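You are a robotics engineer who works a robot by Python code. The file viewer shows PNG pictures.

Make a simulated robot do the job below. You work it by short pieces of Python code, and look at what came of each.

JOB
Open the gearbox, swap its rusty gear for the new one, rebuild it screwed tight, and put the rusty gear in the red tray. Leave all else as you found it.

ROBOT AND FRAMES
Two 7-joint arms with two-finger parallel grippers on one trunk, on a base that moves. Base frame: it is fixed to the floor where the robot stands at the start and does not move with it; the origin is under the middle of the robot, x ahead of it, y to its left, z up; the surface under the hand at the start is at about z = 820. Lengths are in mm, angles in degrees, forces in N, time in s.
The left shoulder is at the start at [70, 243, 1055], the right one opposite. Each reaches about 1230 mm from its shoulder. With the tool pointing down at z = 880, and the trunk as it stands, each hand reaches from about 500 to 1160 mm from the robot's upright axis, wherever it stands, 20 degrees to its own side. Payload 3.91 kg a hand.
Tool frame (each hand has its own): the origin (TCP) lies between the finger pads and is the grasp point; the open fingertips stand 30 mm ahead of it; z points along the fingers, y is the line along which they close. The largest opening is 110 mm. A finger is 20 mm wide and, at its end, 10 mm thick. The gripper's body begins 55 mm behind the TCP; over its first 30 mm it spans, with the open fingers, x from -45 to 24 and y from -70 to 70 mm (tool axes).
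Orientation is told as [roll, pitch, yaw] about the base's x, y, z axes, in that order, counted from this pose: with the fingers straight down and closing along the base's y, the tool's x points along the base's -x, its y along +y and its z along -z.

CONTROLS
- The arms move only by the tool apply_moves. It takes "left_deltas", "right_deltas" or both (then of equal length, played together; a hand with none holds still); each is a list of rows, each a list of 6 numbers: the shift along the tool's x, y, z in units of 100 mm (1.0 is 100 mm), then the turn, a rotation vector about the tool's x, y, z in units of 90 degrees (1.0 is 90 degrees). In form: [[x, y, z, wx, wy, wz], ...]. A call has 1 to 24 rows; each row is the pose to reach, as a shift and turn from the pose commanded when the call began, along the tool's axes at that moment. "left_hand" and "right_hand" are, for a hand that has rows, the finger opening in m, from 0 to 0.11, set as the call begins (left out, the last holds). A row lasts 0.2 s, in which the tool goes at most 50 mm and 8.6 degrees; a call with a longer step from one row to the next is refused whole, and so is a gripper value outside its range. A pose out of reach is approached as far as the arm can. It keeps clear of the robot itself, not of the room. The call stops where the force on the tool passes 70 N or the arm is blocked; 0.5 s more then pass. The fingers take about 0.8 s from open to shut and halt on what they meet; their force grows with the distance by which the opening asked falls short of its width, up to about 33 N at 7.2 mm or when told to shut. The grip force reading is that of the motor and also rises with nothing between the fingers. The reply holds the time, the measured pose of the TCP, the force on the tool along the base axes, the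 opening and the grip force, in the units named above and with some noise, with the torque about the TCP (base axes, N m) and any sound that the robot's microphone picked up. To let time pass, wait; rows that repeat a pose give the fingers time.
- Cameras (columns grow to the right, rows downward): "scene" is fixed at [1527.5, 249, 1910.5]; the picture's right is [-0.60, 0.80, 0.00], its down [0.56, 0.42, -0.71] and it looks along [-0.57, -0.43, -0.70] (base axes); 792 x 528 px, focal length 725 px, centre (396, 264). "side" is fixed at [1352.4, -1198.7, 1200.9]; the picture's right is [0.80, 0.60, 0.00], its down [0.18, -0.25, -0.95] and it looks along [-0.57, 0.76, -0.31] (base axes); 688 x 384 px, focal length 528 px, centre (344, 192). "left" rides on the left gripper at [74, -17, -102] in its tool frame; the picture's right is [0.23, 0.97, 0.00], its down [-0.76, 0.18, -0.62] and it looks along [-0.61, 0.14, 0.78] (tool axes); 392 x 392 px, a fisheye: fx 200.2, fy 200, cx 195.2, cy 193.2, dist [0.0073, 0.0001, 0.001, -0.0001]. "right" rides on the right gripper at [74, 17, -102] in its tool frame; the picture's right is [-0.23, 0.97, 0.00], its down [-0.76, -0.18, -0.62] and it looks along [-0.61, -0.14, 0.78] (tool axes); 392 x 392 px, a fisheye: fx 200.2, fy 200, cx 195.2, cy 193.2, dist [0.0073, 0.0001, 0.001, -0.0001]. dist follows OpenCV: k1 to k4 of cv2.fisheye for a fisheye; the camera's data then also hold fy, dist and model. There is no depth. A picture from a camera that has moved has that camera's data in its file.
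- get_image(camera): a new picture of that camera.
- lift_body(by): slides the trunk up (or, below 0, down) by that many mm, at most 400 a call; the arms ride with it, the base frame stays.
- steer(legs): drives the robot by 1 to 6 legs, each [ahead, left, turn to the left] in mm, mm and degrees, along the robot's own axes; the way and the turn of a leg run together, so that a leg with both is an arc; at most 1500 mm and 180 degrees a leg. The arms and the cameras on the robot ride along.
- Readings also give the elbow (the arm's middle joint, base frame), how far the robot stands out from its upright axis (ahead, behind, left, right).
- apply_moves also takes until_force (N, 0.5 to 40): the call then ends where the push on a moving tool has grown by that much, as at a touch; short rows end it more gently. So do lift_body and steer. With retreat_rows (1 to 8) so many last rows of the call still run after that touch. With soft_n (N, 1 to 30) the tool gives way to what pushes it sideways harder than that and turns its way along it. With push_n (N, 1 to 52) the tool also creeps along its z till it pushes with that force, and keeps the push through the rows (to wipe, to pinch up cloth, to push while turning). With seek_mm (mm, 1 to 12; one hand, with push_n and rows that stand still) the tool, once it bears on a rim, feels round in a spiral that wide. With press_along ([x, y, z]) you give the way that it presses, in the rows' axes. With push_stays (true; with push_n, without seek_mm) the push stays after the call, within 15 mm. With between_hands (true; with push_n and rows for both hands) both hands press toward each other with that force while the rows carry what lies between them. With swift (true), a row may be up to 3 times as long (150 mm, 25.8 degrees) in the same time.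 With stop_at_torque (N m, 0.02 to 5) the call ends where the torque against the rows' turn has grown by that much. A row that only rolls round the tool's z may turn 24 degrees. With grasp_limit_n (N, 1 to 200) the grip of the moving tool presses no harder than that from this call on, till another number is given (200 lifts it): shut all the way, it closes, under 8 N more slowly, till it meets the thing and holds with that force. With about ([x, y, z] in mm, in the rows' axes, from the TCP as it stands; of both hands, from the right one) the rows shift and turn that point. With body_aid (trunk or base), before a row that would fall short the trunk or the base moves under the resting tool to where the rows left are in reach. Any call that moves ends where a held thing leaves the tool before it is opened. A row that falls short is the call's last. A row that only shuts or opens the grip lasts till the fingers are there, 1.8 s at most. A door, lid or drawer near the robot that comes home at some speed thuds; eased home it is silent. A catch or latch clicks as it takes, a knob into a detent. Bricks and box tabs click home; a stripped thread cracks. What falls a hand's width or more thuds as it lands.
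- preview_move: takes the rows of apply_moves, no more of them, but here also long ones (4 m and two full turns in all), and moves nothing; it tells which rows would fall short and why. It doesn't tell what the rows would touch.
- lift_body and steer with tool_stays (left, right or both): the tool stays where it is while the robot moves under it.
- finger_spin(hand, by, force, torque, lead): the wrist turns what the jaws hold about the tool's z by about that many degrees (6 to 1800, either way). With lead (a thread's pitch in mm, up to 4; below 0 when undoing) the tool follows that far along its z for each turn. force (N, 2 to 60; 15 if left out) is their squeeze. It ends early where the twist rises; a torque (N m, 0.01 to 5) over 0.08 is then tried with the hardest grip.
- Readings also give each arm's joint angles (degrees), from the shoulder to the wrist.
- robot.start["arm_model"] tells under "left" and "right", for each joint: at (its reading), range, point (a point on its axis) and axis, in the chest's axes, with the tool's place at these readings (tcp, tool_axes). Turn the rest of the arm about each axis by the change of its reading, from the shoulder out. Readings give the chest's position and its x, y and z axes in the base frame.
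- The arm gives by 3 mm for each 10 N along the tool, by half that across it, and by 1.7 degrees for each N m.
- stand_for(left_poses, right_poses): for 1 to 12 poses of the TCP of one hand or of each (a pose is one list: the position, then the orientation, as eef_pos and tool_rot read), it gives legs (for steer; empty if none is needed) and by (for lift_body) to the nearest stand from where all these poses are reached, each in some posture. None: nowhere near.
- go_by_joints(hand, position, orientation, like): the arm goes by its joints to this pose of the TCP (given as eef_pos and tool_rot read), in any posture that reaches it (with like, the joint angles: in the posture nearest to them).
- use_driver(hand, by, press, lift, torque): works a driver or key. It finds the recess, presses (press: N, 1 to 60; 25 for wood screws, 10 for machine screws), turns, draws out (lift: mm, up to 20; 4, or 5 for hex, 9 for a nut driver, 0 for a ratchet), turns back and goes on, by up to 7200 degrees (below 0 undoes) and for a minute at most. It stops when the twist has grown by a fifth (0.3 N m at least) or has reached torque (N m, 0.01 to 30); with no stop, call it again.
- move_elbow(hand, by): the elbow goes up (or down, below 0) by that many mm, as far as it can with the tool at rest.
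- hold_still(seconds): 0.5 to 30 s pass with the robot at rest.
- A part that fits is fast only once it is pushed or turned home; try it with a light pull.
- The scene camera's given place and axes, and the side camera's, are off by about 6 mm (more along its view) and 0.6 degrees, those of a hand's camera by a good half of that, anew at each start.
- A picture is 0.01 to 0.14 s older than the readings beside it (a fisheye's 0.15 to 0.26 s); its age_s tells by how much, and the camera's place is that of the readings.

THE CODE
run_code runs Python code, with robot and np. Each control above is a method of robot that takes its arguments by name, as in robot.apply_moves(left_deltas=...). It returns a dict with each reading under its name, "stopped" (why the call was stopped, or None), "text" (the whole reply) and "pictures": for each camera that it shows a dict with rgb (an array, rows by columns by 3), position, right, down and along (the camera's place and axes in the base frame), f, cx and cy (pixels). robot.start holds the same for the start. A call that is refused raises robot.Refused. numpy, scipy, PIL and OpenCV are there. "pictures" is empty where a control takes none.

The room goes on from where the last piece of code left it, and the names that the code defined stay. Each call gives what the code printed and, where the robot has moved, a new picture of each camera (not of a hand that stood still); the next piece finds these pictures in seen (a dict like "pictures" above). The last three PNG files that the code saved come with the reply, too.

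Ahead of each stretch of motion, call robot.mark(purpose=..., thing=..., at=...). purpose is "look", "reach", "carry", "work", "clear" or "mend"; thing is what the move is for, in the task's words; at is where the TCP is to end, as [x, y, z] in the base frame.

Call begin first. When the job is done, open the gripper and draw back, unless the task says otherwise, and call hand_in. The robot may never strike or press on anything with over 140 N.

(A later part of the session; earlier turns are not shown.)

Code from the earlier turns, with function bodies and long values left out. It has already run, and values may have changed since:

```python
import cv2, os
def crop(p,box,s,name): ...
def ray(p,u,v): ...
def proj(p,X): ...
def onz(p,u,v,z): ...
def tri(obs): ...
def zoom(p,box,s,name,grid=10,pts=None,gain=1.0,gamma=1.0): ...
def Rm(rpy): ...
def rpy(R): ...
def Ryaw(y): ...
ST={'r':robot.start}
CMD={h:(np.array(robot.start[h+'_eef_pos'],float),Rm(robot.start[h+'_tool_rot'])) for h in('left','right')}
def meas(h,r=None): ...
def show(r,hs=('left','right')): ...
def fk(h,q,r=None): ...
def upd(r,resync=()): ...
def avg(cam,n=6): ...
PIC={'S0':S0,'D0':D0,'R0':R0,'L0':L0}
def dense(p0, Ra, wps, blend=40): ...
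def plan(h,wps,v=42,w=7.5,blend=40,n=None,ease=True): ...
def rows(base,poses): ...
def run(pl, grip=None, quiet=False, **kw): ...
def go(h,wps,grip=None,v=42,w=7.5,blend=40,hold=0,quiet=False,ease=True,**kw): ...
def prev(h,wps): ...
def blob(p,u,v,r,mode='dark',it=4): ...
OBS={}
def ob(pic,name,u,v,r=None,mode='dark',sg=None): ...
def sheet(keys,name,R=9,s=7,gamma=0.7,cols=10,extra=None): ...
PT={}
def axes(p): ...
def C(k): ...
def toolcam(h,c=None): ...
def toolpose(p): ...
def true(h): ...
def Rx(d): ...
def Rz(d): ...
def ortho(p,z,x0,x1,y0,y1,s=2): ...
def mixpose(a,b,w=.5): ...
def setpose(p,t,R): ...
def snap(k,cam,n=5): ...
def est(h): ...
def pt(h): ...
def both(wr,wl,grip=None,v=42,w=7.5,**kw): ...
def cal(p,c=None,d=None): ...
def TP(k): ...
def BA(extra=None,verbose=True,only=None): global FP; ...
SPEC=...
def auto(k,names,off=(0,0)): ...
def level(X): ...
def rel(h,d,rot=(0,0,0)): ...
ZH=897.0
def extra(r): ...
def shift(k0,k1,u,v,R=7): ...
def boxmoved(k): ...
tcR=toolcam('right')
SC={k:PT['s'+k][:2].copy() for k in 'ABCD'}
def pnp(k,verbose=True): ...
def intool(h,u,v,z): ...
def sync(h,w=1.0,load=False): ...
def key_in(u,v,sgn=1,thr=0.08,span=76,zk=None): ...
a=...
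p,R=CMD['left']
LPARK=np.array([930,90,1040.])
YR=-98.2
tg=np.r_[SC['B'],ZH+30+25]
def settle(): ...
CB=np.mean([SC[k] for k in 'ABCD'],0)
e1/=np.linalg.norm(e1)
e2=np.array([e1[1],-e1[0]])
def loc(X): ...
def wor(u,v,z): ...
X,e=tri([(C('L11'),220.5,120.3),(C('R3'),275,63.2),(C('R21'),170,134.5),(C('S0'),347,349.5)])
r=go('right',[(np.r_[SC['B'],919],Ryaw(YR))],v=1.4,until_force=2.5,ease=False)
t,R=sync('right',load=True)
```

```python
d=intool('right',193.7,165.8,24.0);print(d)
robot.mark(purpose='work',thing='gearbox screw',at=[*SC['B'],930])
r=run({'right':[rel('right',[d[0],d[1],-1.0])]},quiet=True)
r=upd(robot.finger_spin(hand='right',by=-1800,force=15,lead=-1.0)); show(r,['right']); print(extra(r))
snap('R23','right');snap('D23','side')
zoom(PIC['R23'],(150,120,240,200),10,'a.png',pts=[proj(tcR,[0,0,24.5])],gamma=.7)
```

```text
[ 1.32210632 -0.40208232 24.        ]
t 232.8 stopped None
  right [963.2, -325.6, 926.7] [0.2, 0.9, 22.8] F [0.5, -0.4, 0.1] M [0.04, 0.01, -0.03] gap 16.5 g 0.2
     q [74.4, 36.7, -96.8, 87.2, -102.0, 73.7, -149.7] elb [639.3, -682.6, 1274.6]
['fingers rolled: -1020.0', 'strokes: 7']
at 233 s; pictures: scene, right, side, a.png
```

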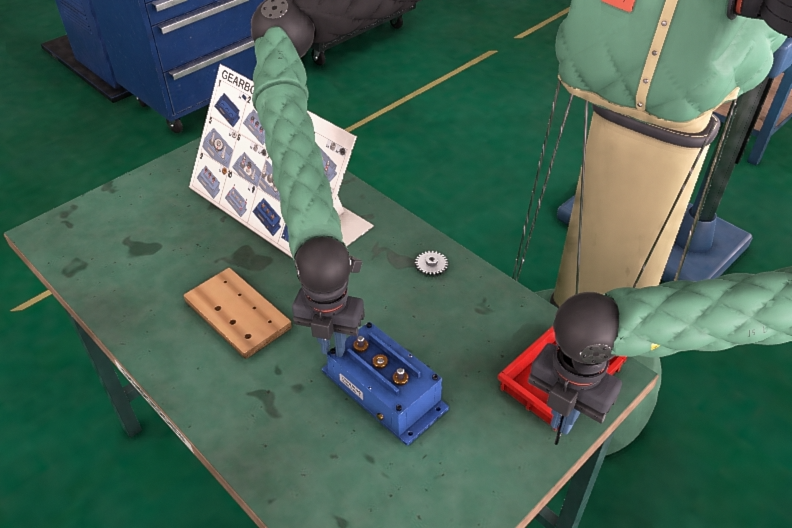

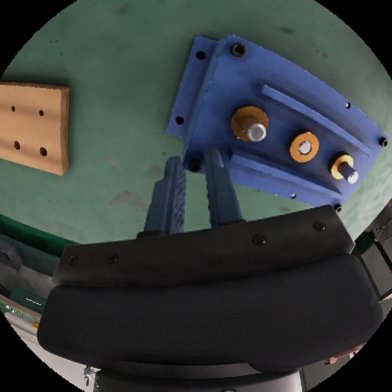

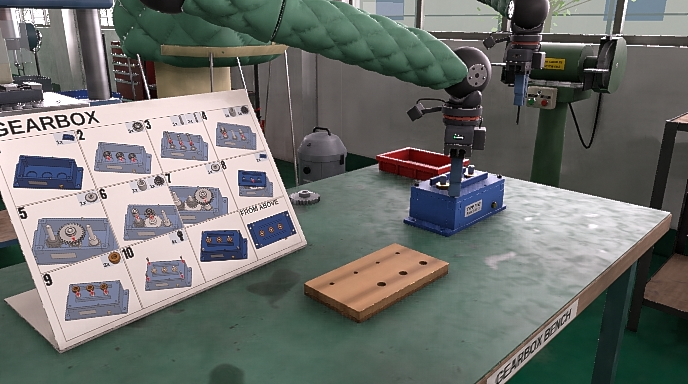

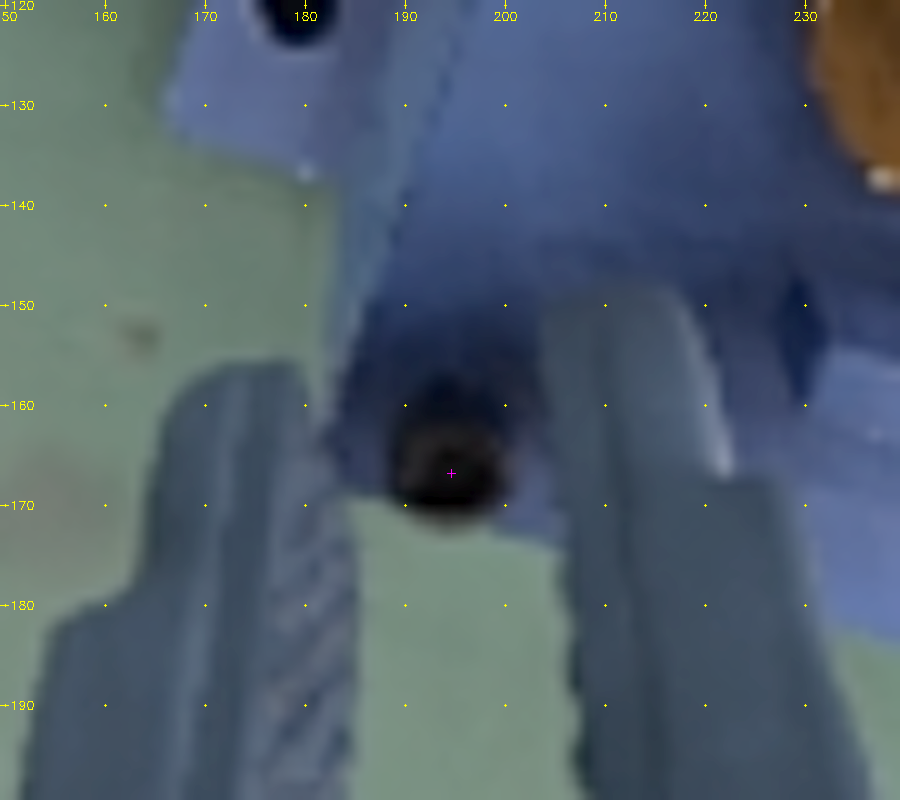

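```python
robot.mark(purpose='work',thing='gearbox screw',at=[*SC['B'],932])
r=upd(robot.move_elbow(hand='right',by=170)); show(r,['right'])
settle(); snap('R24','right')
new=auto('R24',['sA','sC','sD','fA','fB','h4','h3','H3','H2','sp1','b2'])
t,R=pnp('R24');print(t,rpy(R)); CMD['right']=(t,R)
def roll(h,deg,dz=0,grip=None,pre=0,post=0,step=23.5,shift=(0,0,0),**kw):
    # deg about tool z (+ = clockwise from above), dz along tool z
    n=max(1,int(np.ceil(abs(deg)/step+0.6))); sp=np.ones(n); sp[-1]=0.4 if n>2 else 1
    s=np.r_[np.zeros(pre),np.cumsum(sp)/sp.sum(),np.ones(post)]
    rw=[[shift[0]*x/100,shift[1]*x/100,(dz+shift[2])*x/100,0,0,deg*x/90] for x in s]
    a={h+'_deltas':rw}; 
    if grip is not None: a[h+'_hand']=grip/1000
    r=upd(robot.apply_moves(**a,**kw))
    if r['stopped'] or 'push_n' in kw: sync(h,load=True)
    else: CMD[h]=rel(h,[shift[0],shift[1],dz+shift[2]],[0,0,deg])
    return r
def line(r,h='right'):
    print('  t',r['time_s'],r[h+'_eef_pos'],r[h+'_tool_rot'],'F',r[h+'_wrist_force'],'M',r[h+'_moment'],'gap',r[h+'_finger_gap'],'g',r[h+'_grasp_force'],'q7',r[h+'_joint angles'][6],'elb',r[h+'_elbow'],extra(r))
r=run({'right':[(np.r_[SC['B'],t[2]],Ryaw(rpy(R)[2]))]},quiet=True)
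q7=r['right_joint angles'][6]
r=roll('right',145-q7);line(r)
r=run({'right':[CMD['right']]},{'right':5},quiet=True);line(r)
r=roll('right',-290,dz=-(0.8+1.5),post=2);line(r)
```

```text
t 234.7 stopped None
  right [963.6, -325.3, 926.7] [0.4, 0.8, 22.9] F [0.2, -0.4, -0.1] M [0.0, 0.0, -0.01] gap 16.5 g 0.1
     q [97.4, 27.0, -134.6, 87.0, -78.6, 49.7, -149.5] elb [696.4, -613.0, 1444.6]
  pnp R24 [-0.37 -0.05 -0.68  0.   -0.04 -0.07] {'sC': [2.5, -0.2]} 11
[ 962.88032822 -324.75304355  926.21062651] [ 0.27090532  0.76865911 22.76250642]
  t 239.1 [962.1, -325.6, 927.2] [-0.4, 0.2, 89.0] F [-0.7, 0.1, 0.7] M [-0.06, -0.01, 0.01] gap 16.5 g 0.0 q7 146.3 elb [682.1, -639.7, 1409.4] []
  t 239.6 [963.1, -325.9, 927.0] [-0.1, 0.2, 89.4] F [1.2, -0.4, -0.4] M [0.01, -0.04, -0.01] gap 9.2 g 12.6 q7 145.9 elb [682.1, -639.7, 1409.4] []
  t 242.7 [962.3, -325.0, 927.6] [0.2, -0.2, 19.7] F [0.0, 2.9, -0.3] M [0.09, -0.03, 0.01] gap 8.7 g 22.3 q7 -144.5 elb [673.0, -658.7, 1380.9] []
at 243 s; pictures: scene, right, side
```

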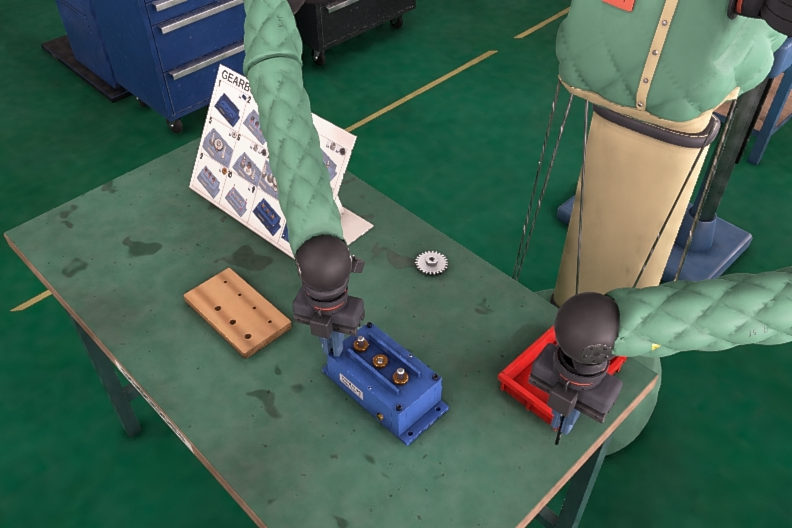

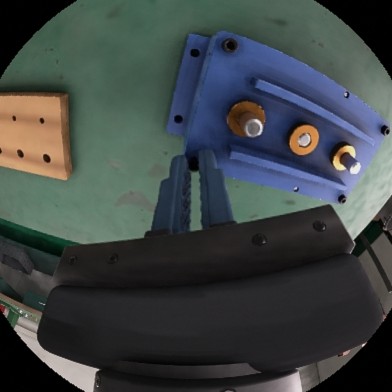

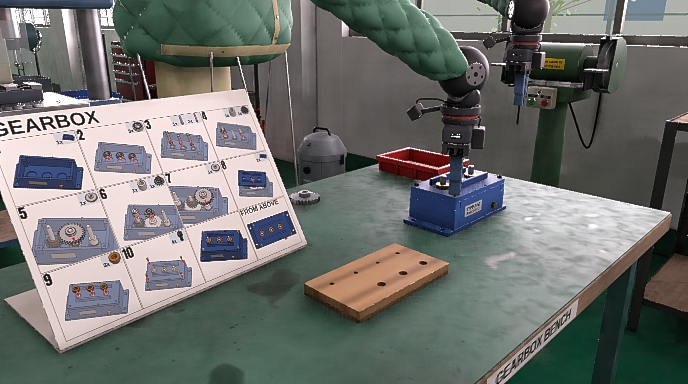

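```python
r=roll('right',0,dz=-2.5,post=2);line(r)
snap('R25','right');snap('D25','side')
zoom(PIC['R25'],(150,120,240,200),10,'a.png',pts=[proj(tcR,[0,0,24.5])],gamma=.6)
zoom(PIC['D25'],(430,160,480,210),16,'b.png',gamma=.8)
```

```text
t 243.4 [962.2, -324.9, 927.7] [0.2, -0.2, 19.6] F [3.0, 2.9, -7.8] M [0.09, -0.08, -0.02] gap 8.7 g 21.8 q7 -144.2 elb [671.8, -658.5, 1384.1] []
at 243 s; pictures: scene, side, a.png, b.png
```

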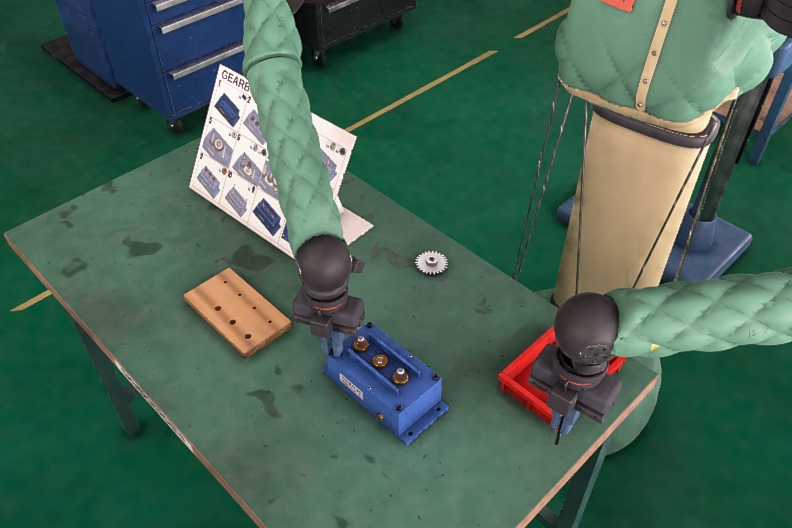

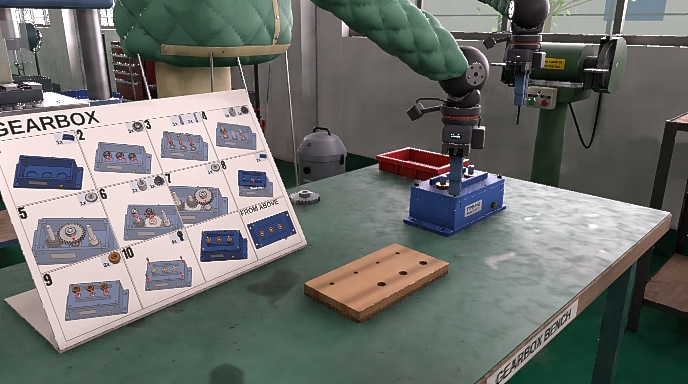

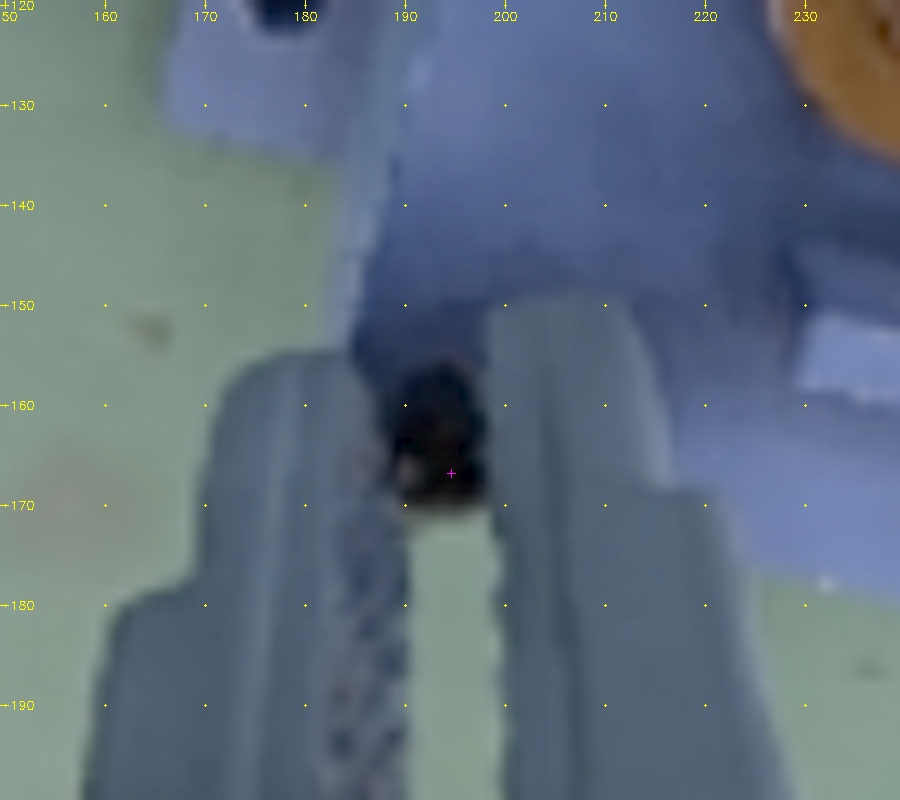

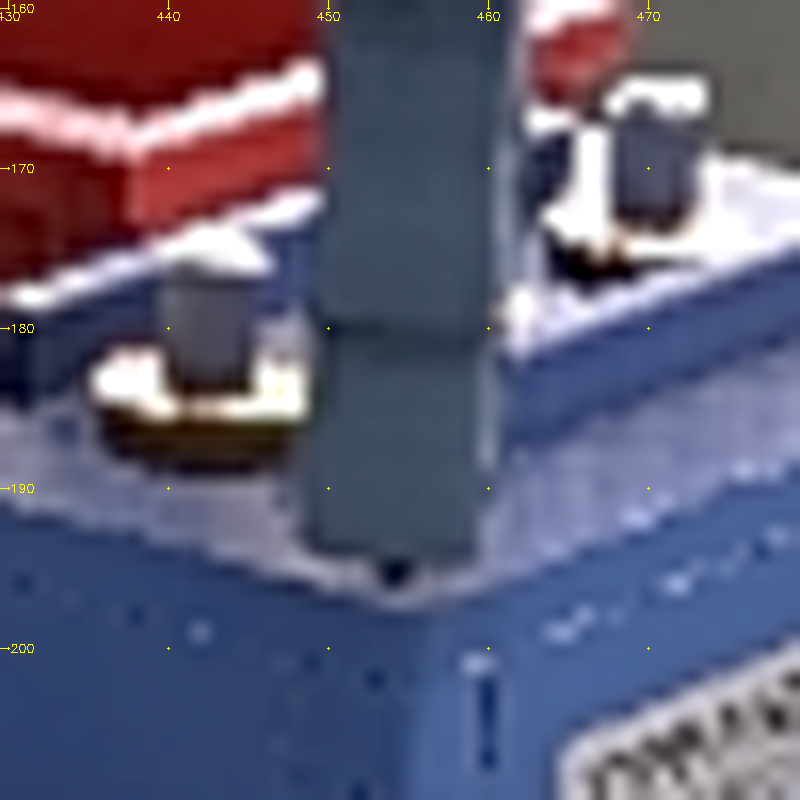

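```python
TURN={'A':95.,'B':1461.,'C':85.,'D':110.}
def vert(h='right'):
    R=CMD[h][1]; return Ryaw(rpy(R)[2])
def undo(k,nmax=6,opened=False):
    for i in range(nmax):
        if not opened:
            # let go, swing back and settle at the head's height
            sync('right',.35,load=True)
            p,R=CMD['right']; tg=np.r_[SC[k],923.2+TURN[k]/360]; d=R.T@(tg-p)
            q7=ST['r']['right_joint angles'][6]
            r=roll('right',150-q7,shift=d,grip=16,pre=1)
        opened=False
        q7=ST['r']['right_joint angles'][6]
        deg=-(q7+150)
        r=roll('right',deg,dz=deg/360,grip=5,pre=2); TURN[k]-=deg; f0=r['right_wrist_force'][2]
        if r['stopped']: line(r); return False
        r=roll('right',0,dz=-2.0,post=1); print(round(TURN[k]),'F0',f0,end=''); line(r)
        if r['right_wrist_force'][2]-min(f0,0)>-1.8 and r['right_wrist_force'][2]>-2.5:
            r=roll('right',0,dz=-2.0,post=1); line(r)
            if r['right_wrist_force'][2]>-2.5: return True
        if r['right_elbow'][2]<1245: print('elbow low'); return False
    return False
print(undo('B',5))
snap('R26','right');snap('D26','side')
zoom(PIC['R26'],(150,120,240,200),10,'a.png',pts=[proj(tcR,[0,0,24.5])],gamma=.6)
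zoom(PIC['D26'],(430,160,480,210),16,'b.png',gamma=.8)
```

```text
1761 F0 -1.7  t 252.4 [961.3, -325.7, 929.8] [0.0, 0.2, 25.4] F [-4.1, 0.5, -2.8] M [-0.03, 0.08, -0.02] gap 9.0 g 18.9 q7 -150.3 elb [672.3, -656.8, 1382.2] []
2061 F0 2.7  t 261.1 [961.9, -324.9, 930.2] [0.3, 0.1, 25.3] F [-1.9, -0.5, -0.2] M [-0.02, 0.06, 0.01] gap 7.6 g 21.6 q7 -150.2 elb [672.6, -659.3, 1386.3] []
  t 261.9 [962.9, -325.4, 933.1] [0.3, 0.0, 25.2] F [-0.3, 0.3, 0.8] M [0.04, 0.02, -0.03] gap 7.6 g 21.6 q7 -150.1 elb [673.9, -657.1, 1384.9] []
True
at 262 s; pictures: scene, right, side, a.png, b.png
```

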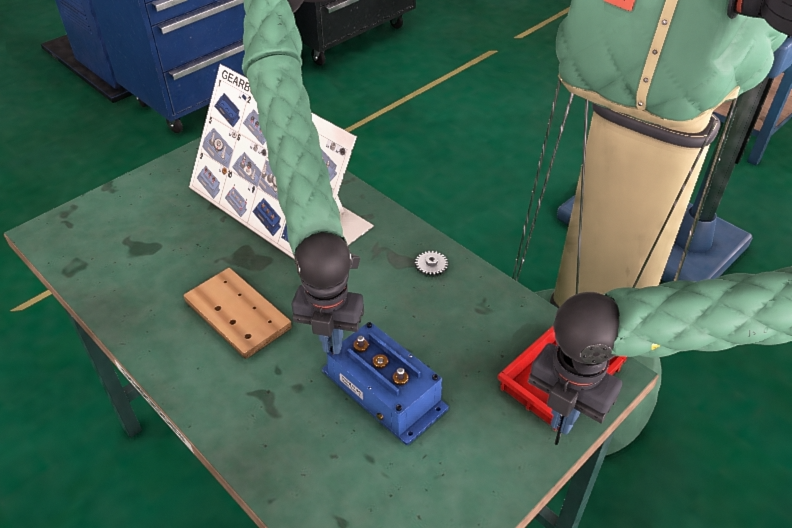

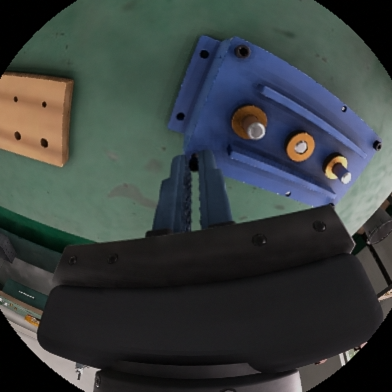

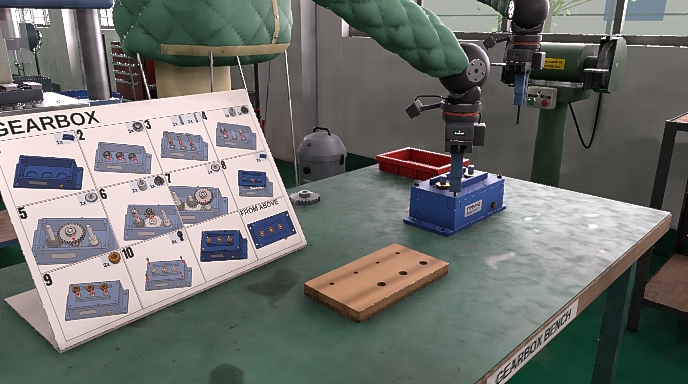

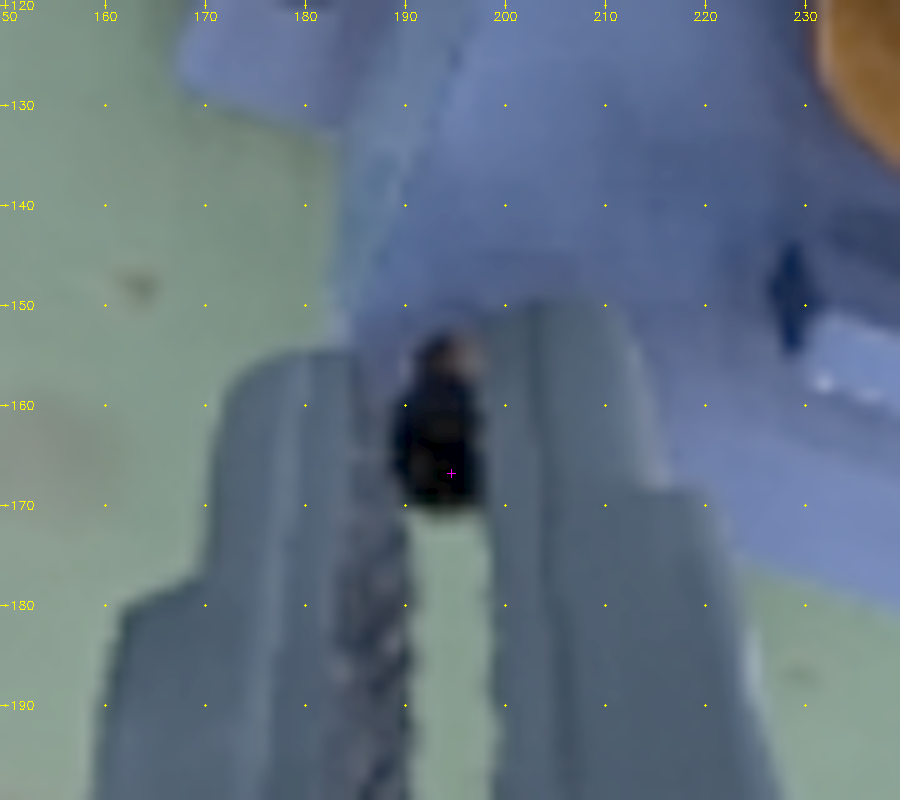

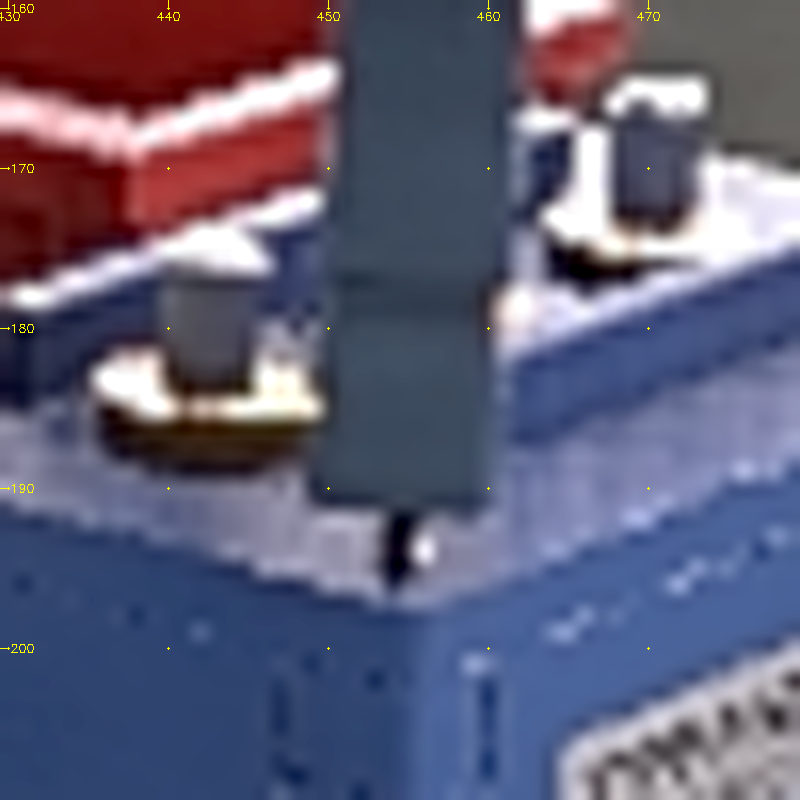

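```python
sync('right',.5)
p,R=CMD['right']; y0=rpy(R)[2]
ZB=838.2
tg=np.r_[PT['h4'][:2],ZB+30+16+8]
robot.mark(purpose='carry',thing='gearbox screw',at=list(tg))
r=go('right',[(p+[0,0,24],R,5),(np.r_[p[:2]+[-3,-45],p[2]+26],Ryaw(y0-25)),(tg+[0,0,25],Ryaw(y0-85)),(tg,Ryaw(y0-90))],w=8.2,hold=2)
snap('R27','right');snap('D27','side')
new=auto('R27',['h3','h2','h1','H3','H2','H1','sp1','sp2'])
t,R=pnp('R27');print(t,rpy(R))
zoom(PIC['R27'],(160,120,230,190),12,'a.png',pts=[proj(tcR,[0,0,25]),proj(tcR,[0,0,45]),proj(C('R27'),PT['h4'])],gamma=.6)
u,v=proj(C('D27'),t+R@[0,0,40]);u=int(u);v=int(v)
zoom(PIC['D27'],(u-25,v-25,u+25,v+25),16,'b.png',pts=[proj(C('D27'),t+R@[0,0,z]) for z in(30,40,50)],gamma=.8)
```

```text
t 265.2 stopped None
  right [951.7, -506.5, 891.7] [0.1, -0.1, -64.3] F [0.2, -0.9, -0.4] M [0.0, -0.03, -0.04] gap 7.6 g 21.6
     q [88.3, 44.6, -123.5, 85.9, -89.2, 54.8, -73.9] elb [604.8, -749.7, 1376.2]
  >> ["right joints allow a turn about the tool's z of: [250.0, -90.0]"]
  pnp R27 [-0.79  0.09  0.18 -0.19  0.08  0.02] {'h3': [-10.7, 0.6], 'h2': [-0.4, -0.8], 'h1': [1.4, 10.7], 'H2': [5.6, -21.6], 'H1': [-9.5, 6.6]} 7
[ 951.25307953 -505.95980484  892.66428468] [-5.76828937e-02 -2.61839792e-01 -6.42491976e+01]
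at 265 s; pictures: scene, right, side, a.png, b.png
```

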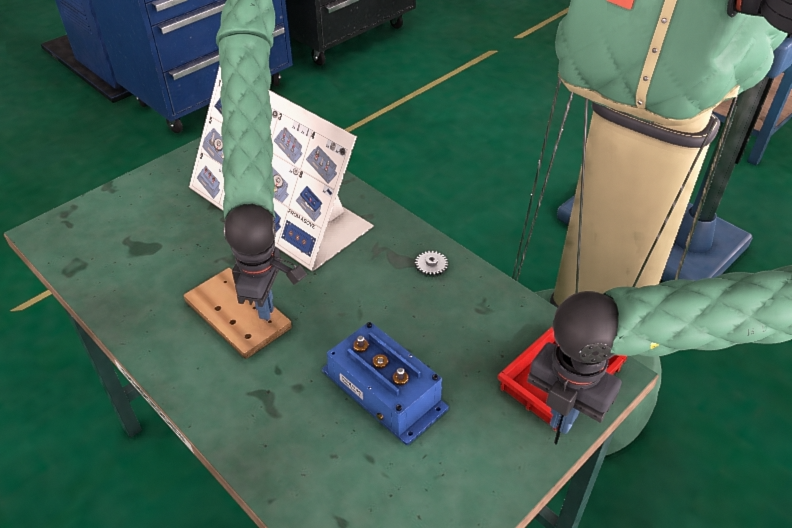

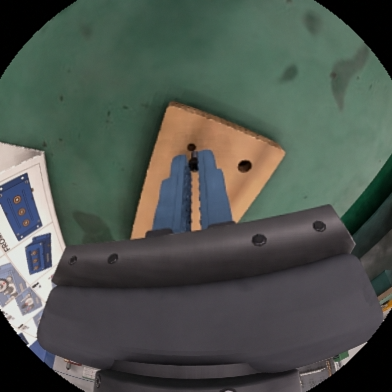

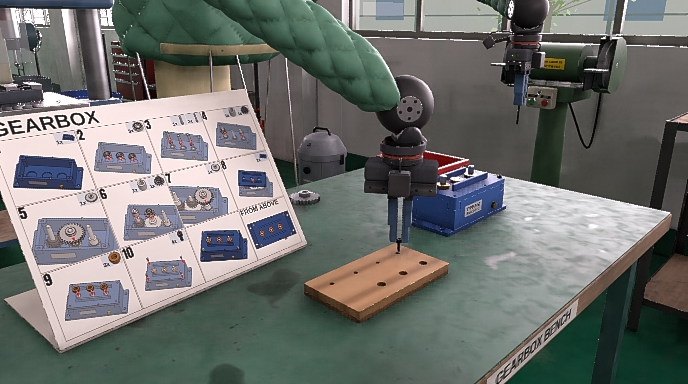

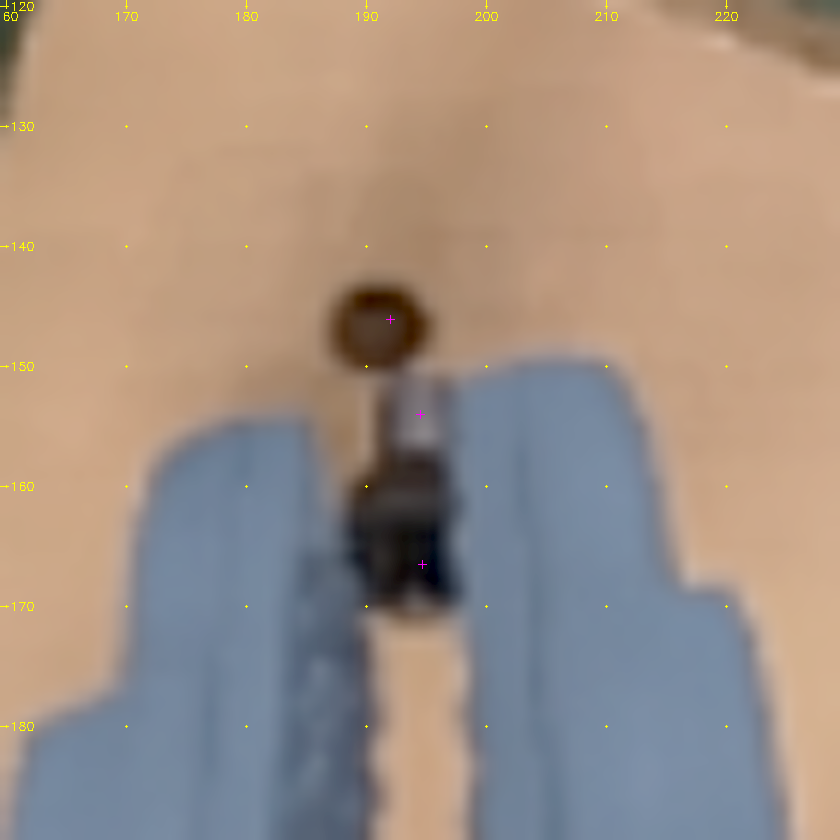

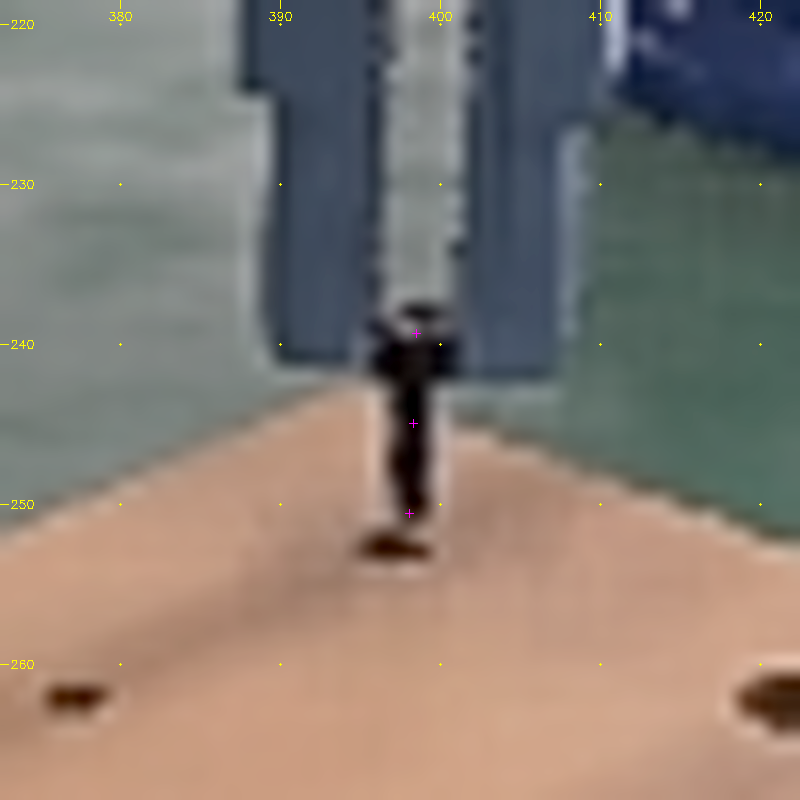

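```python
def occl(k,held=None):
    p=PIC[k];h=p['cam']; m=np.zeros((392,392),np.uint8); tc=toolcam(h); g=p['rd'][h+'_finger_gap']/2
    boxes=[[(x,s*y,z) for x in(-11,11) for y in (g-1,g+(11 if z>1 else 17)) ] for s in(-1,1) for z in (31,0,-55)]
    for s in(0,3):
        pts=proj(tc,np.array(boxes[s]+boxes[s+1]+boxes[s+2])); cv2.fillConvexPoly(m,cv2.convexHull(pts.astype(np.int32)),1)
    poly=[(0,262),(68,244),(325,203),(392,195),(392,392),(0,392)] if h=='right' else [(0,190),(58,198),(335,240),(392,255),(392,392),(0,392)]
    cv2.fillPoly(m,[np.array(poly,np.int32)],1)
    if held is not None:
        rr,z0,z1=held; pts=proj(tc,np.array([(rr*np.cos(a),rr*np.sin(a),z) for a in np.arange(0,6.28,.3) for z in(z0,z1)])); cv2.fillConvexPoly(m,cv2.convexHull(pts.astype(np.int32)),1)
    return m
def auto(k,names,off=(0,0),held=None):
    q=C(k);new=[];m=occl(k,held); dist=cv2.distanceTransform(1-m,cv2.DIST_L2,3)
    for n in names:
        rad,mode,sg=SPEC['sp' if n.startswith('sp') else n[0]]
        u,v=proj(q,PT[n])+off; r=rad*q['f']/np.linalg.norm(PT[n]-q['position'])*1.12+1.6
        if r<u<391-r and r<v<391-r and np.hypot(u-195,v-193)<222-r and dist[int(v),int(u)]>r*0.9:
            ob(k,n,u,v,r,mode,sg)
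            if np.hypot(*(np.array(OBS[(k,n)][:2])-[u,v]))>4: OBS.pop((k,n))
            else: new.append((k,n))
    return new
def drop(k):
    for kk in [x for x in OBS if x[0]==k]: OBS.pop(kk)
drop('R27')
u,v=blob(PIC['R27'],191,146.5,5.2,'darkr'); print(u,v)
t,R=est('right'); zt=t[2]-ZB
hole=intool('right',u,v,zt); tip=intool('right',194.3,152.6,49); print(hole,tip)
d=hole-tip; CMD['right']=(t,R)
p=t+R@[d[0],d[1],0]; Rv=Ryaw(rpy(R)[2])
r=go('right',[(np.r_[p[:2],ZB+49+2],Rv)],v=3,quiet=True)
r=go('right',[(np.r_[p[:2],ZB+30+2.5],Rv)],v=3,until_force=2.5,ease=False)
snap('R28','right');snap('D28','side')
zoom(PIC['R28'],(160,120,230,190),12,'a.png',gamma=.6)
zoom(PIC['D28'],(372,222,422,272),16,'b.png',gamma=.8)
```

```text
191.22102992700079 147.20141121696142
[ 2.33562371 -2.23786594 54.28058463] [-0.7238648  -0.29060087 49.        ]
t 268.2 stopped stopped in row 3 (right hand): the force on the tool changed by as much as was asked; the commanded pose now lies on the row's line, as far along as the tool got
  right [946.1, -501.3, 886.3] [0.1, 0.1, -64.7] F [-0.3, -0.2, -0.7] M [-0.02, 0.01, -0.01] gap 7.6 g 21.3
     q [88.0, 44.6, -123.6, 86.4, -89.8, 54.6, -72.7] elb [606.9, -747.3, 1370.4]
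  >> ["right joints allow a turn about the tool's z of: [250.0, -90.0]", "stopped in row 3 (right hand): the force on the tool changed by as much as was asked; the commanded pose now lies on the row's line, as far along as the tool got"]
at 268 s; pictures: scene, right, side, a.png, b.png
```

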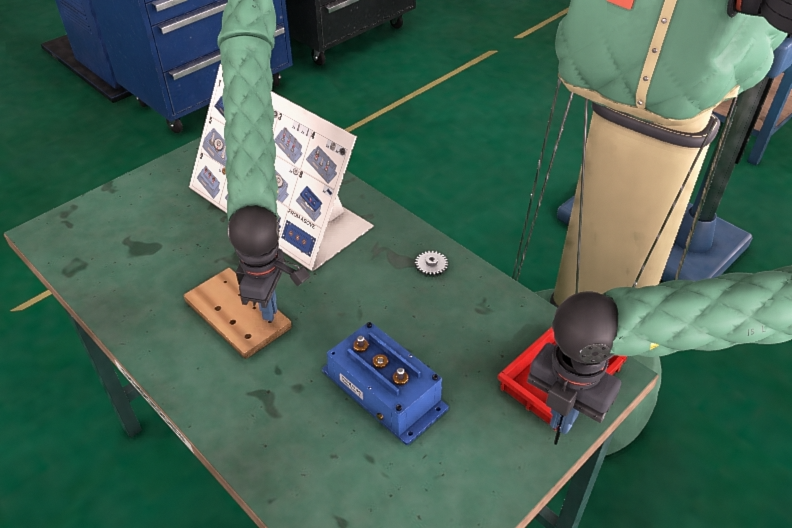

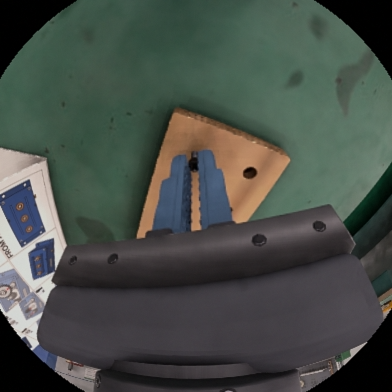

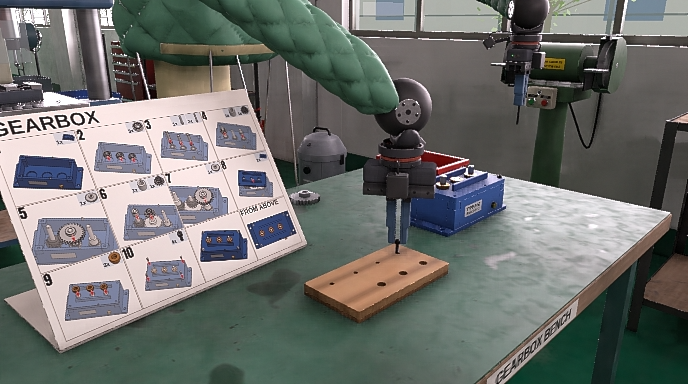

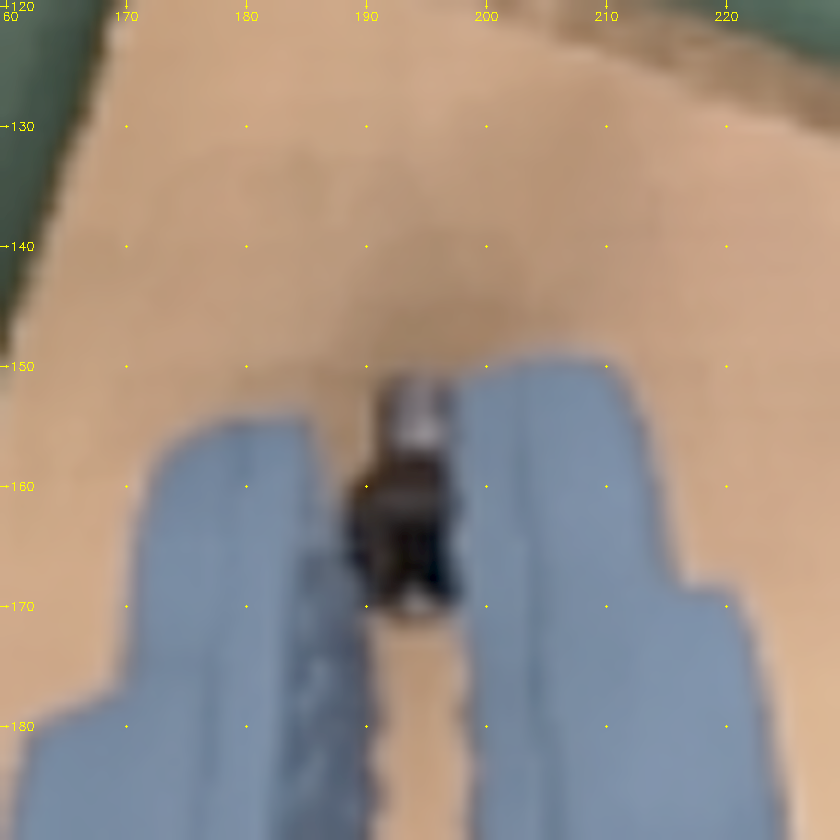

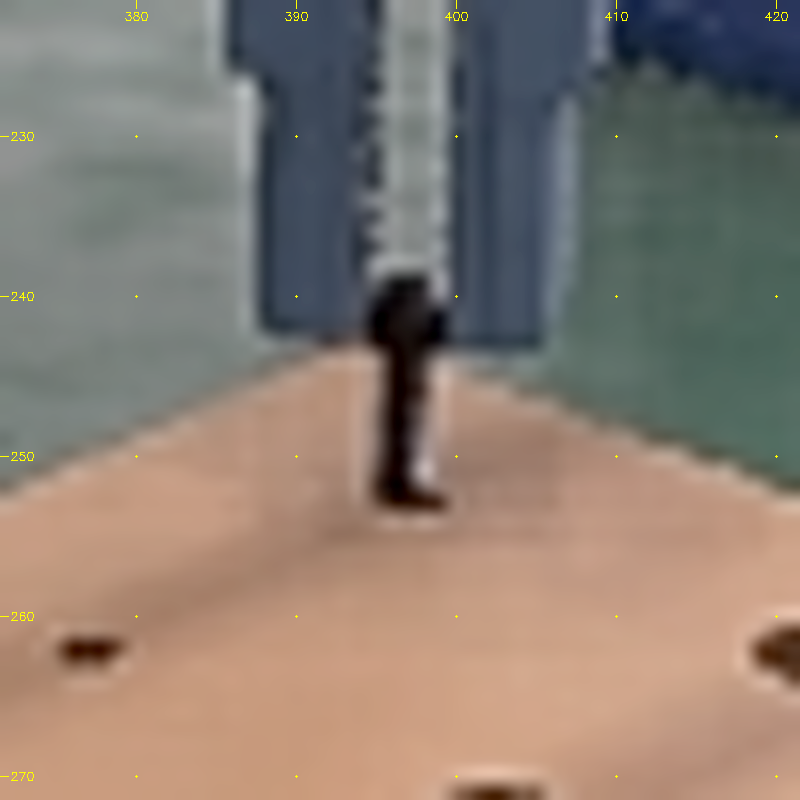

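```python
print(auto('R28',['H3','sp1','sp2'],held=(6,24,50)))
t,R=pnp('R28');print(t,rpy(R))
hole=R.T@(np.r_[PT['h4'][:2],ZB]-t);print(hole)
tip=intool('right',194.3,153,48);print(tip)
CMD['right']=(t,R); d=hole-tip
p=t+R@[d[0],d[1],0]; Rv=Ryaw(rpy(R)[2])
robot.mark(purpose='carry',thing='gearbox screw',at=[*p[:2],871])
r=run({'right':[(t+[0,0,1],R),(p+[0,0,1],Rv),(p+[0,0,1],Rv)]},quiet=True)
r=go('right',[(np.r_[p[:2],ZB+30+2.0],Rv)],v=3,until_force=2.5,ease=False)
snap('R29','right');snap('D29','side')
zoom(PIC['R29'],(160,120,230,190),12,'a.png',gamma=.6)
zoom(PIC['D29'],(372,222,422,272),16,'b.png',gamma=.8)
```

```text
[('R28', 'H3'), ('R28', 'sp2')]
  pnp R28 [ 0.43 -0.65  0.03 -0.04  0.   -0.01] {} 2
[ 946.52982048 -502.56253509  886.54986338] [ 4.60356246e-02  2.99642684e-02 -6.47666847e+01]
[-2.66930357  1.21696485 48.34946742]
[-0.59218922 -0.26539641 48.        ]
t 270.5 stopped stopped in row 6 (right hand): the force on the tool changed by as much as was asked; the commanded pose now lies on the row's line, as far along as the tool got
  right [948.8, -504.7, 874.6] [0.1, 0.1, -64.7] F [0.3, 0.7, 0.2] M [0.02, 0.0, -0.01] gap 7.6 g 22.2
     q [86.9, 44.1, -123.3, 85.1, -89.8, 54.0, -73.3] elb [609.5, -749.1, 1364.7]
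  >> ["right joints allow a turn about the tool's z of: [250.0, -90.0]", "stopped in row 6 (right hand): the force on the tool changed by as much as was asked; the commanded pose now lies on the row's line, as far along as the tool got"]
at 271 s; pictures: scene, right, side, a.png, b.png
```

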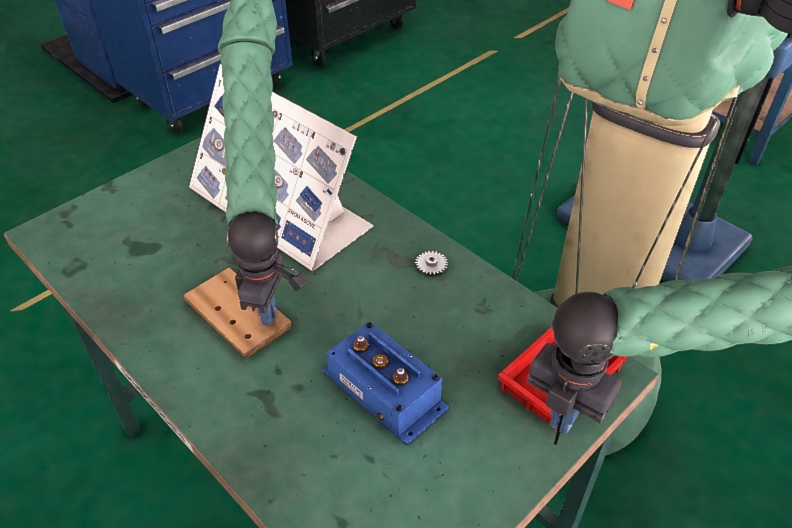

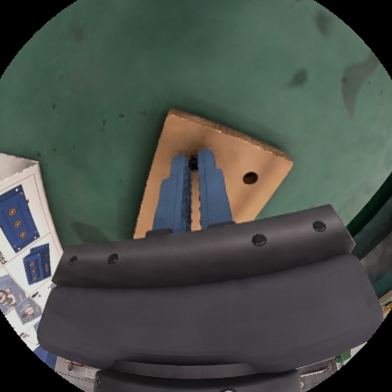

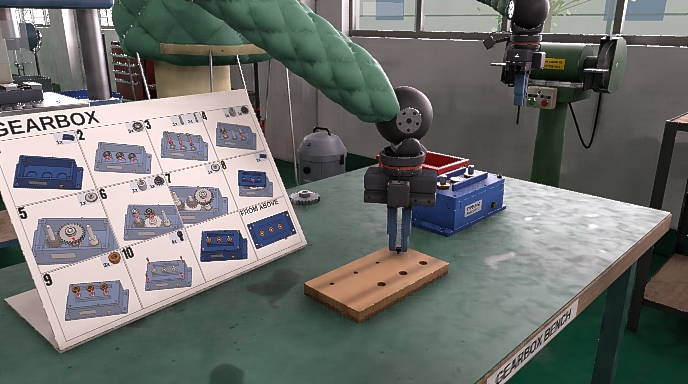

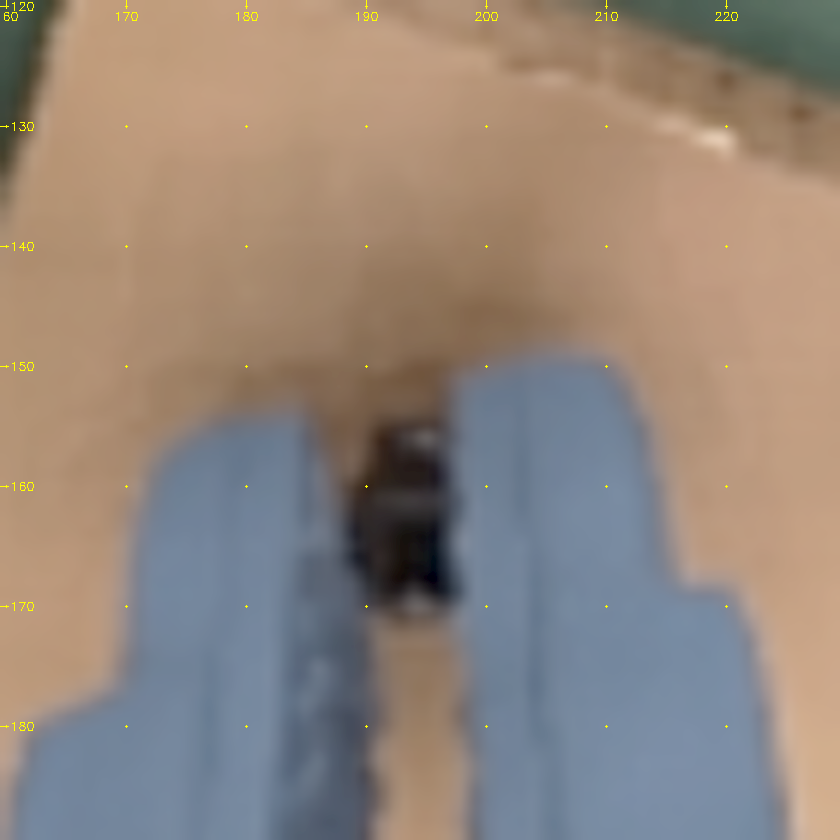

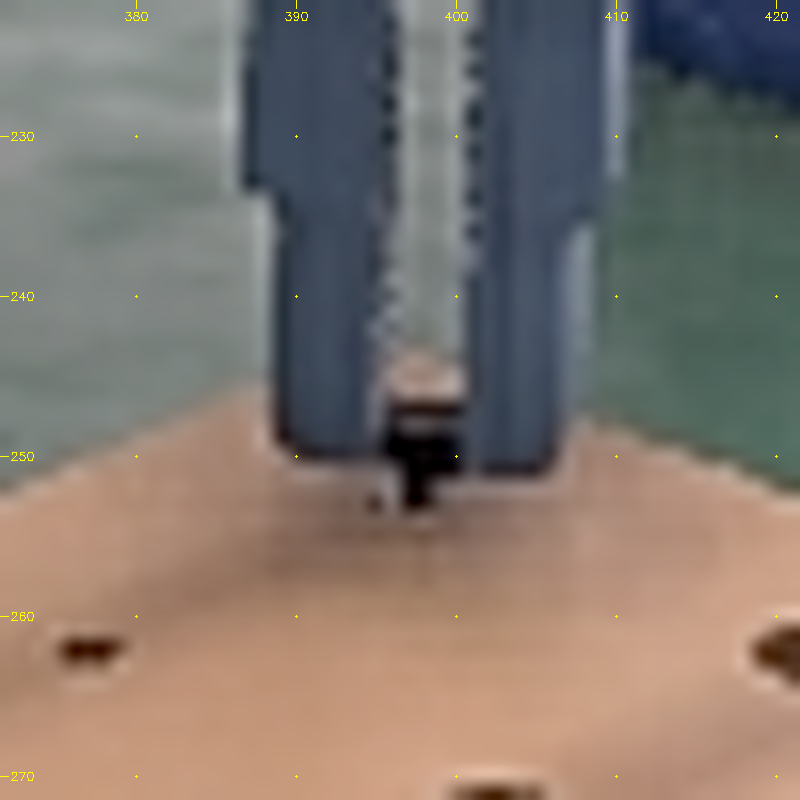

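```python
CMD['right']=(np.r_[p[:2],est('right')[0][2]],Rv)
PARK={'B':'h4'}
def yaw(h='right'): return rpy(CMD[h][1])[2]
def yawpath(pts,y0,y1):
    # spread a yaw change over the waypoints (list of (pos, share[, blend]))
    return [(np.array(w[0],float),Ryaw(y0+(y1-y0)*w[1]),*w[2:]) for w in pts]
def to_screw(k,dy=-130):
    p,R=CMD['right']; y0=yaw(); s=SC[k]
    robot.mark(purpose='clear',thing='gearbox screw',at=list(p+[0,0,15]))
    run({'right':[(p,R),(p+[0,0,2],R),(p+[0,0,14],R)]},{'right':19},quiet=True)
    robot.mark(purpose='reach',thing='gearbox screw',at=[*s,923.4])
    zt=948 if k in 'AB' else 968
    mid=np.r_[p[:2]+(s-p[:2])*0.3,zt]
    w=yawpath([(mid,.35),(np.r_[s,zt],.9,15),(np.r_[s,934],1)],y0,y0+dy)
    ps=plan('right',w,w=8.3); q=ps[-1]
    ps+=[(np.r_[s,z],q[1]) for z in(930,926.5,924.2,923.5,923.5,923.5)]
    r=run({'right':ps},quiet=True); line(r); pt('right')
to_screw('A')
snap('R30','right')
zoom(PIC['R30'],(160,120,230,190),12,'a.png',pts=[proj(tcR,[0,0,25])],gamma=.6)
```

```text
t 277.3 [875.1, -311.6, 921.5] [0.2, -0.2, 165.3] F [-0.2, 0.1, -0.2] M [-0.01, 0.0, 0.01] gap 18.8 g 0.0 q7 80.8 elb [657.6, -686.8, 1383.6] []
  est right [ 874.6 -312.2  922.7] [ 1.8000e-01 -1.6000e-01  1.6529e+02]  cmd-est [ 1.5 -0.9  0.8]
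at 277 s; pictures: scene, right, side, a.png
```

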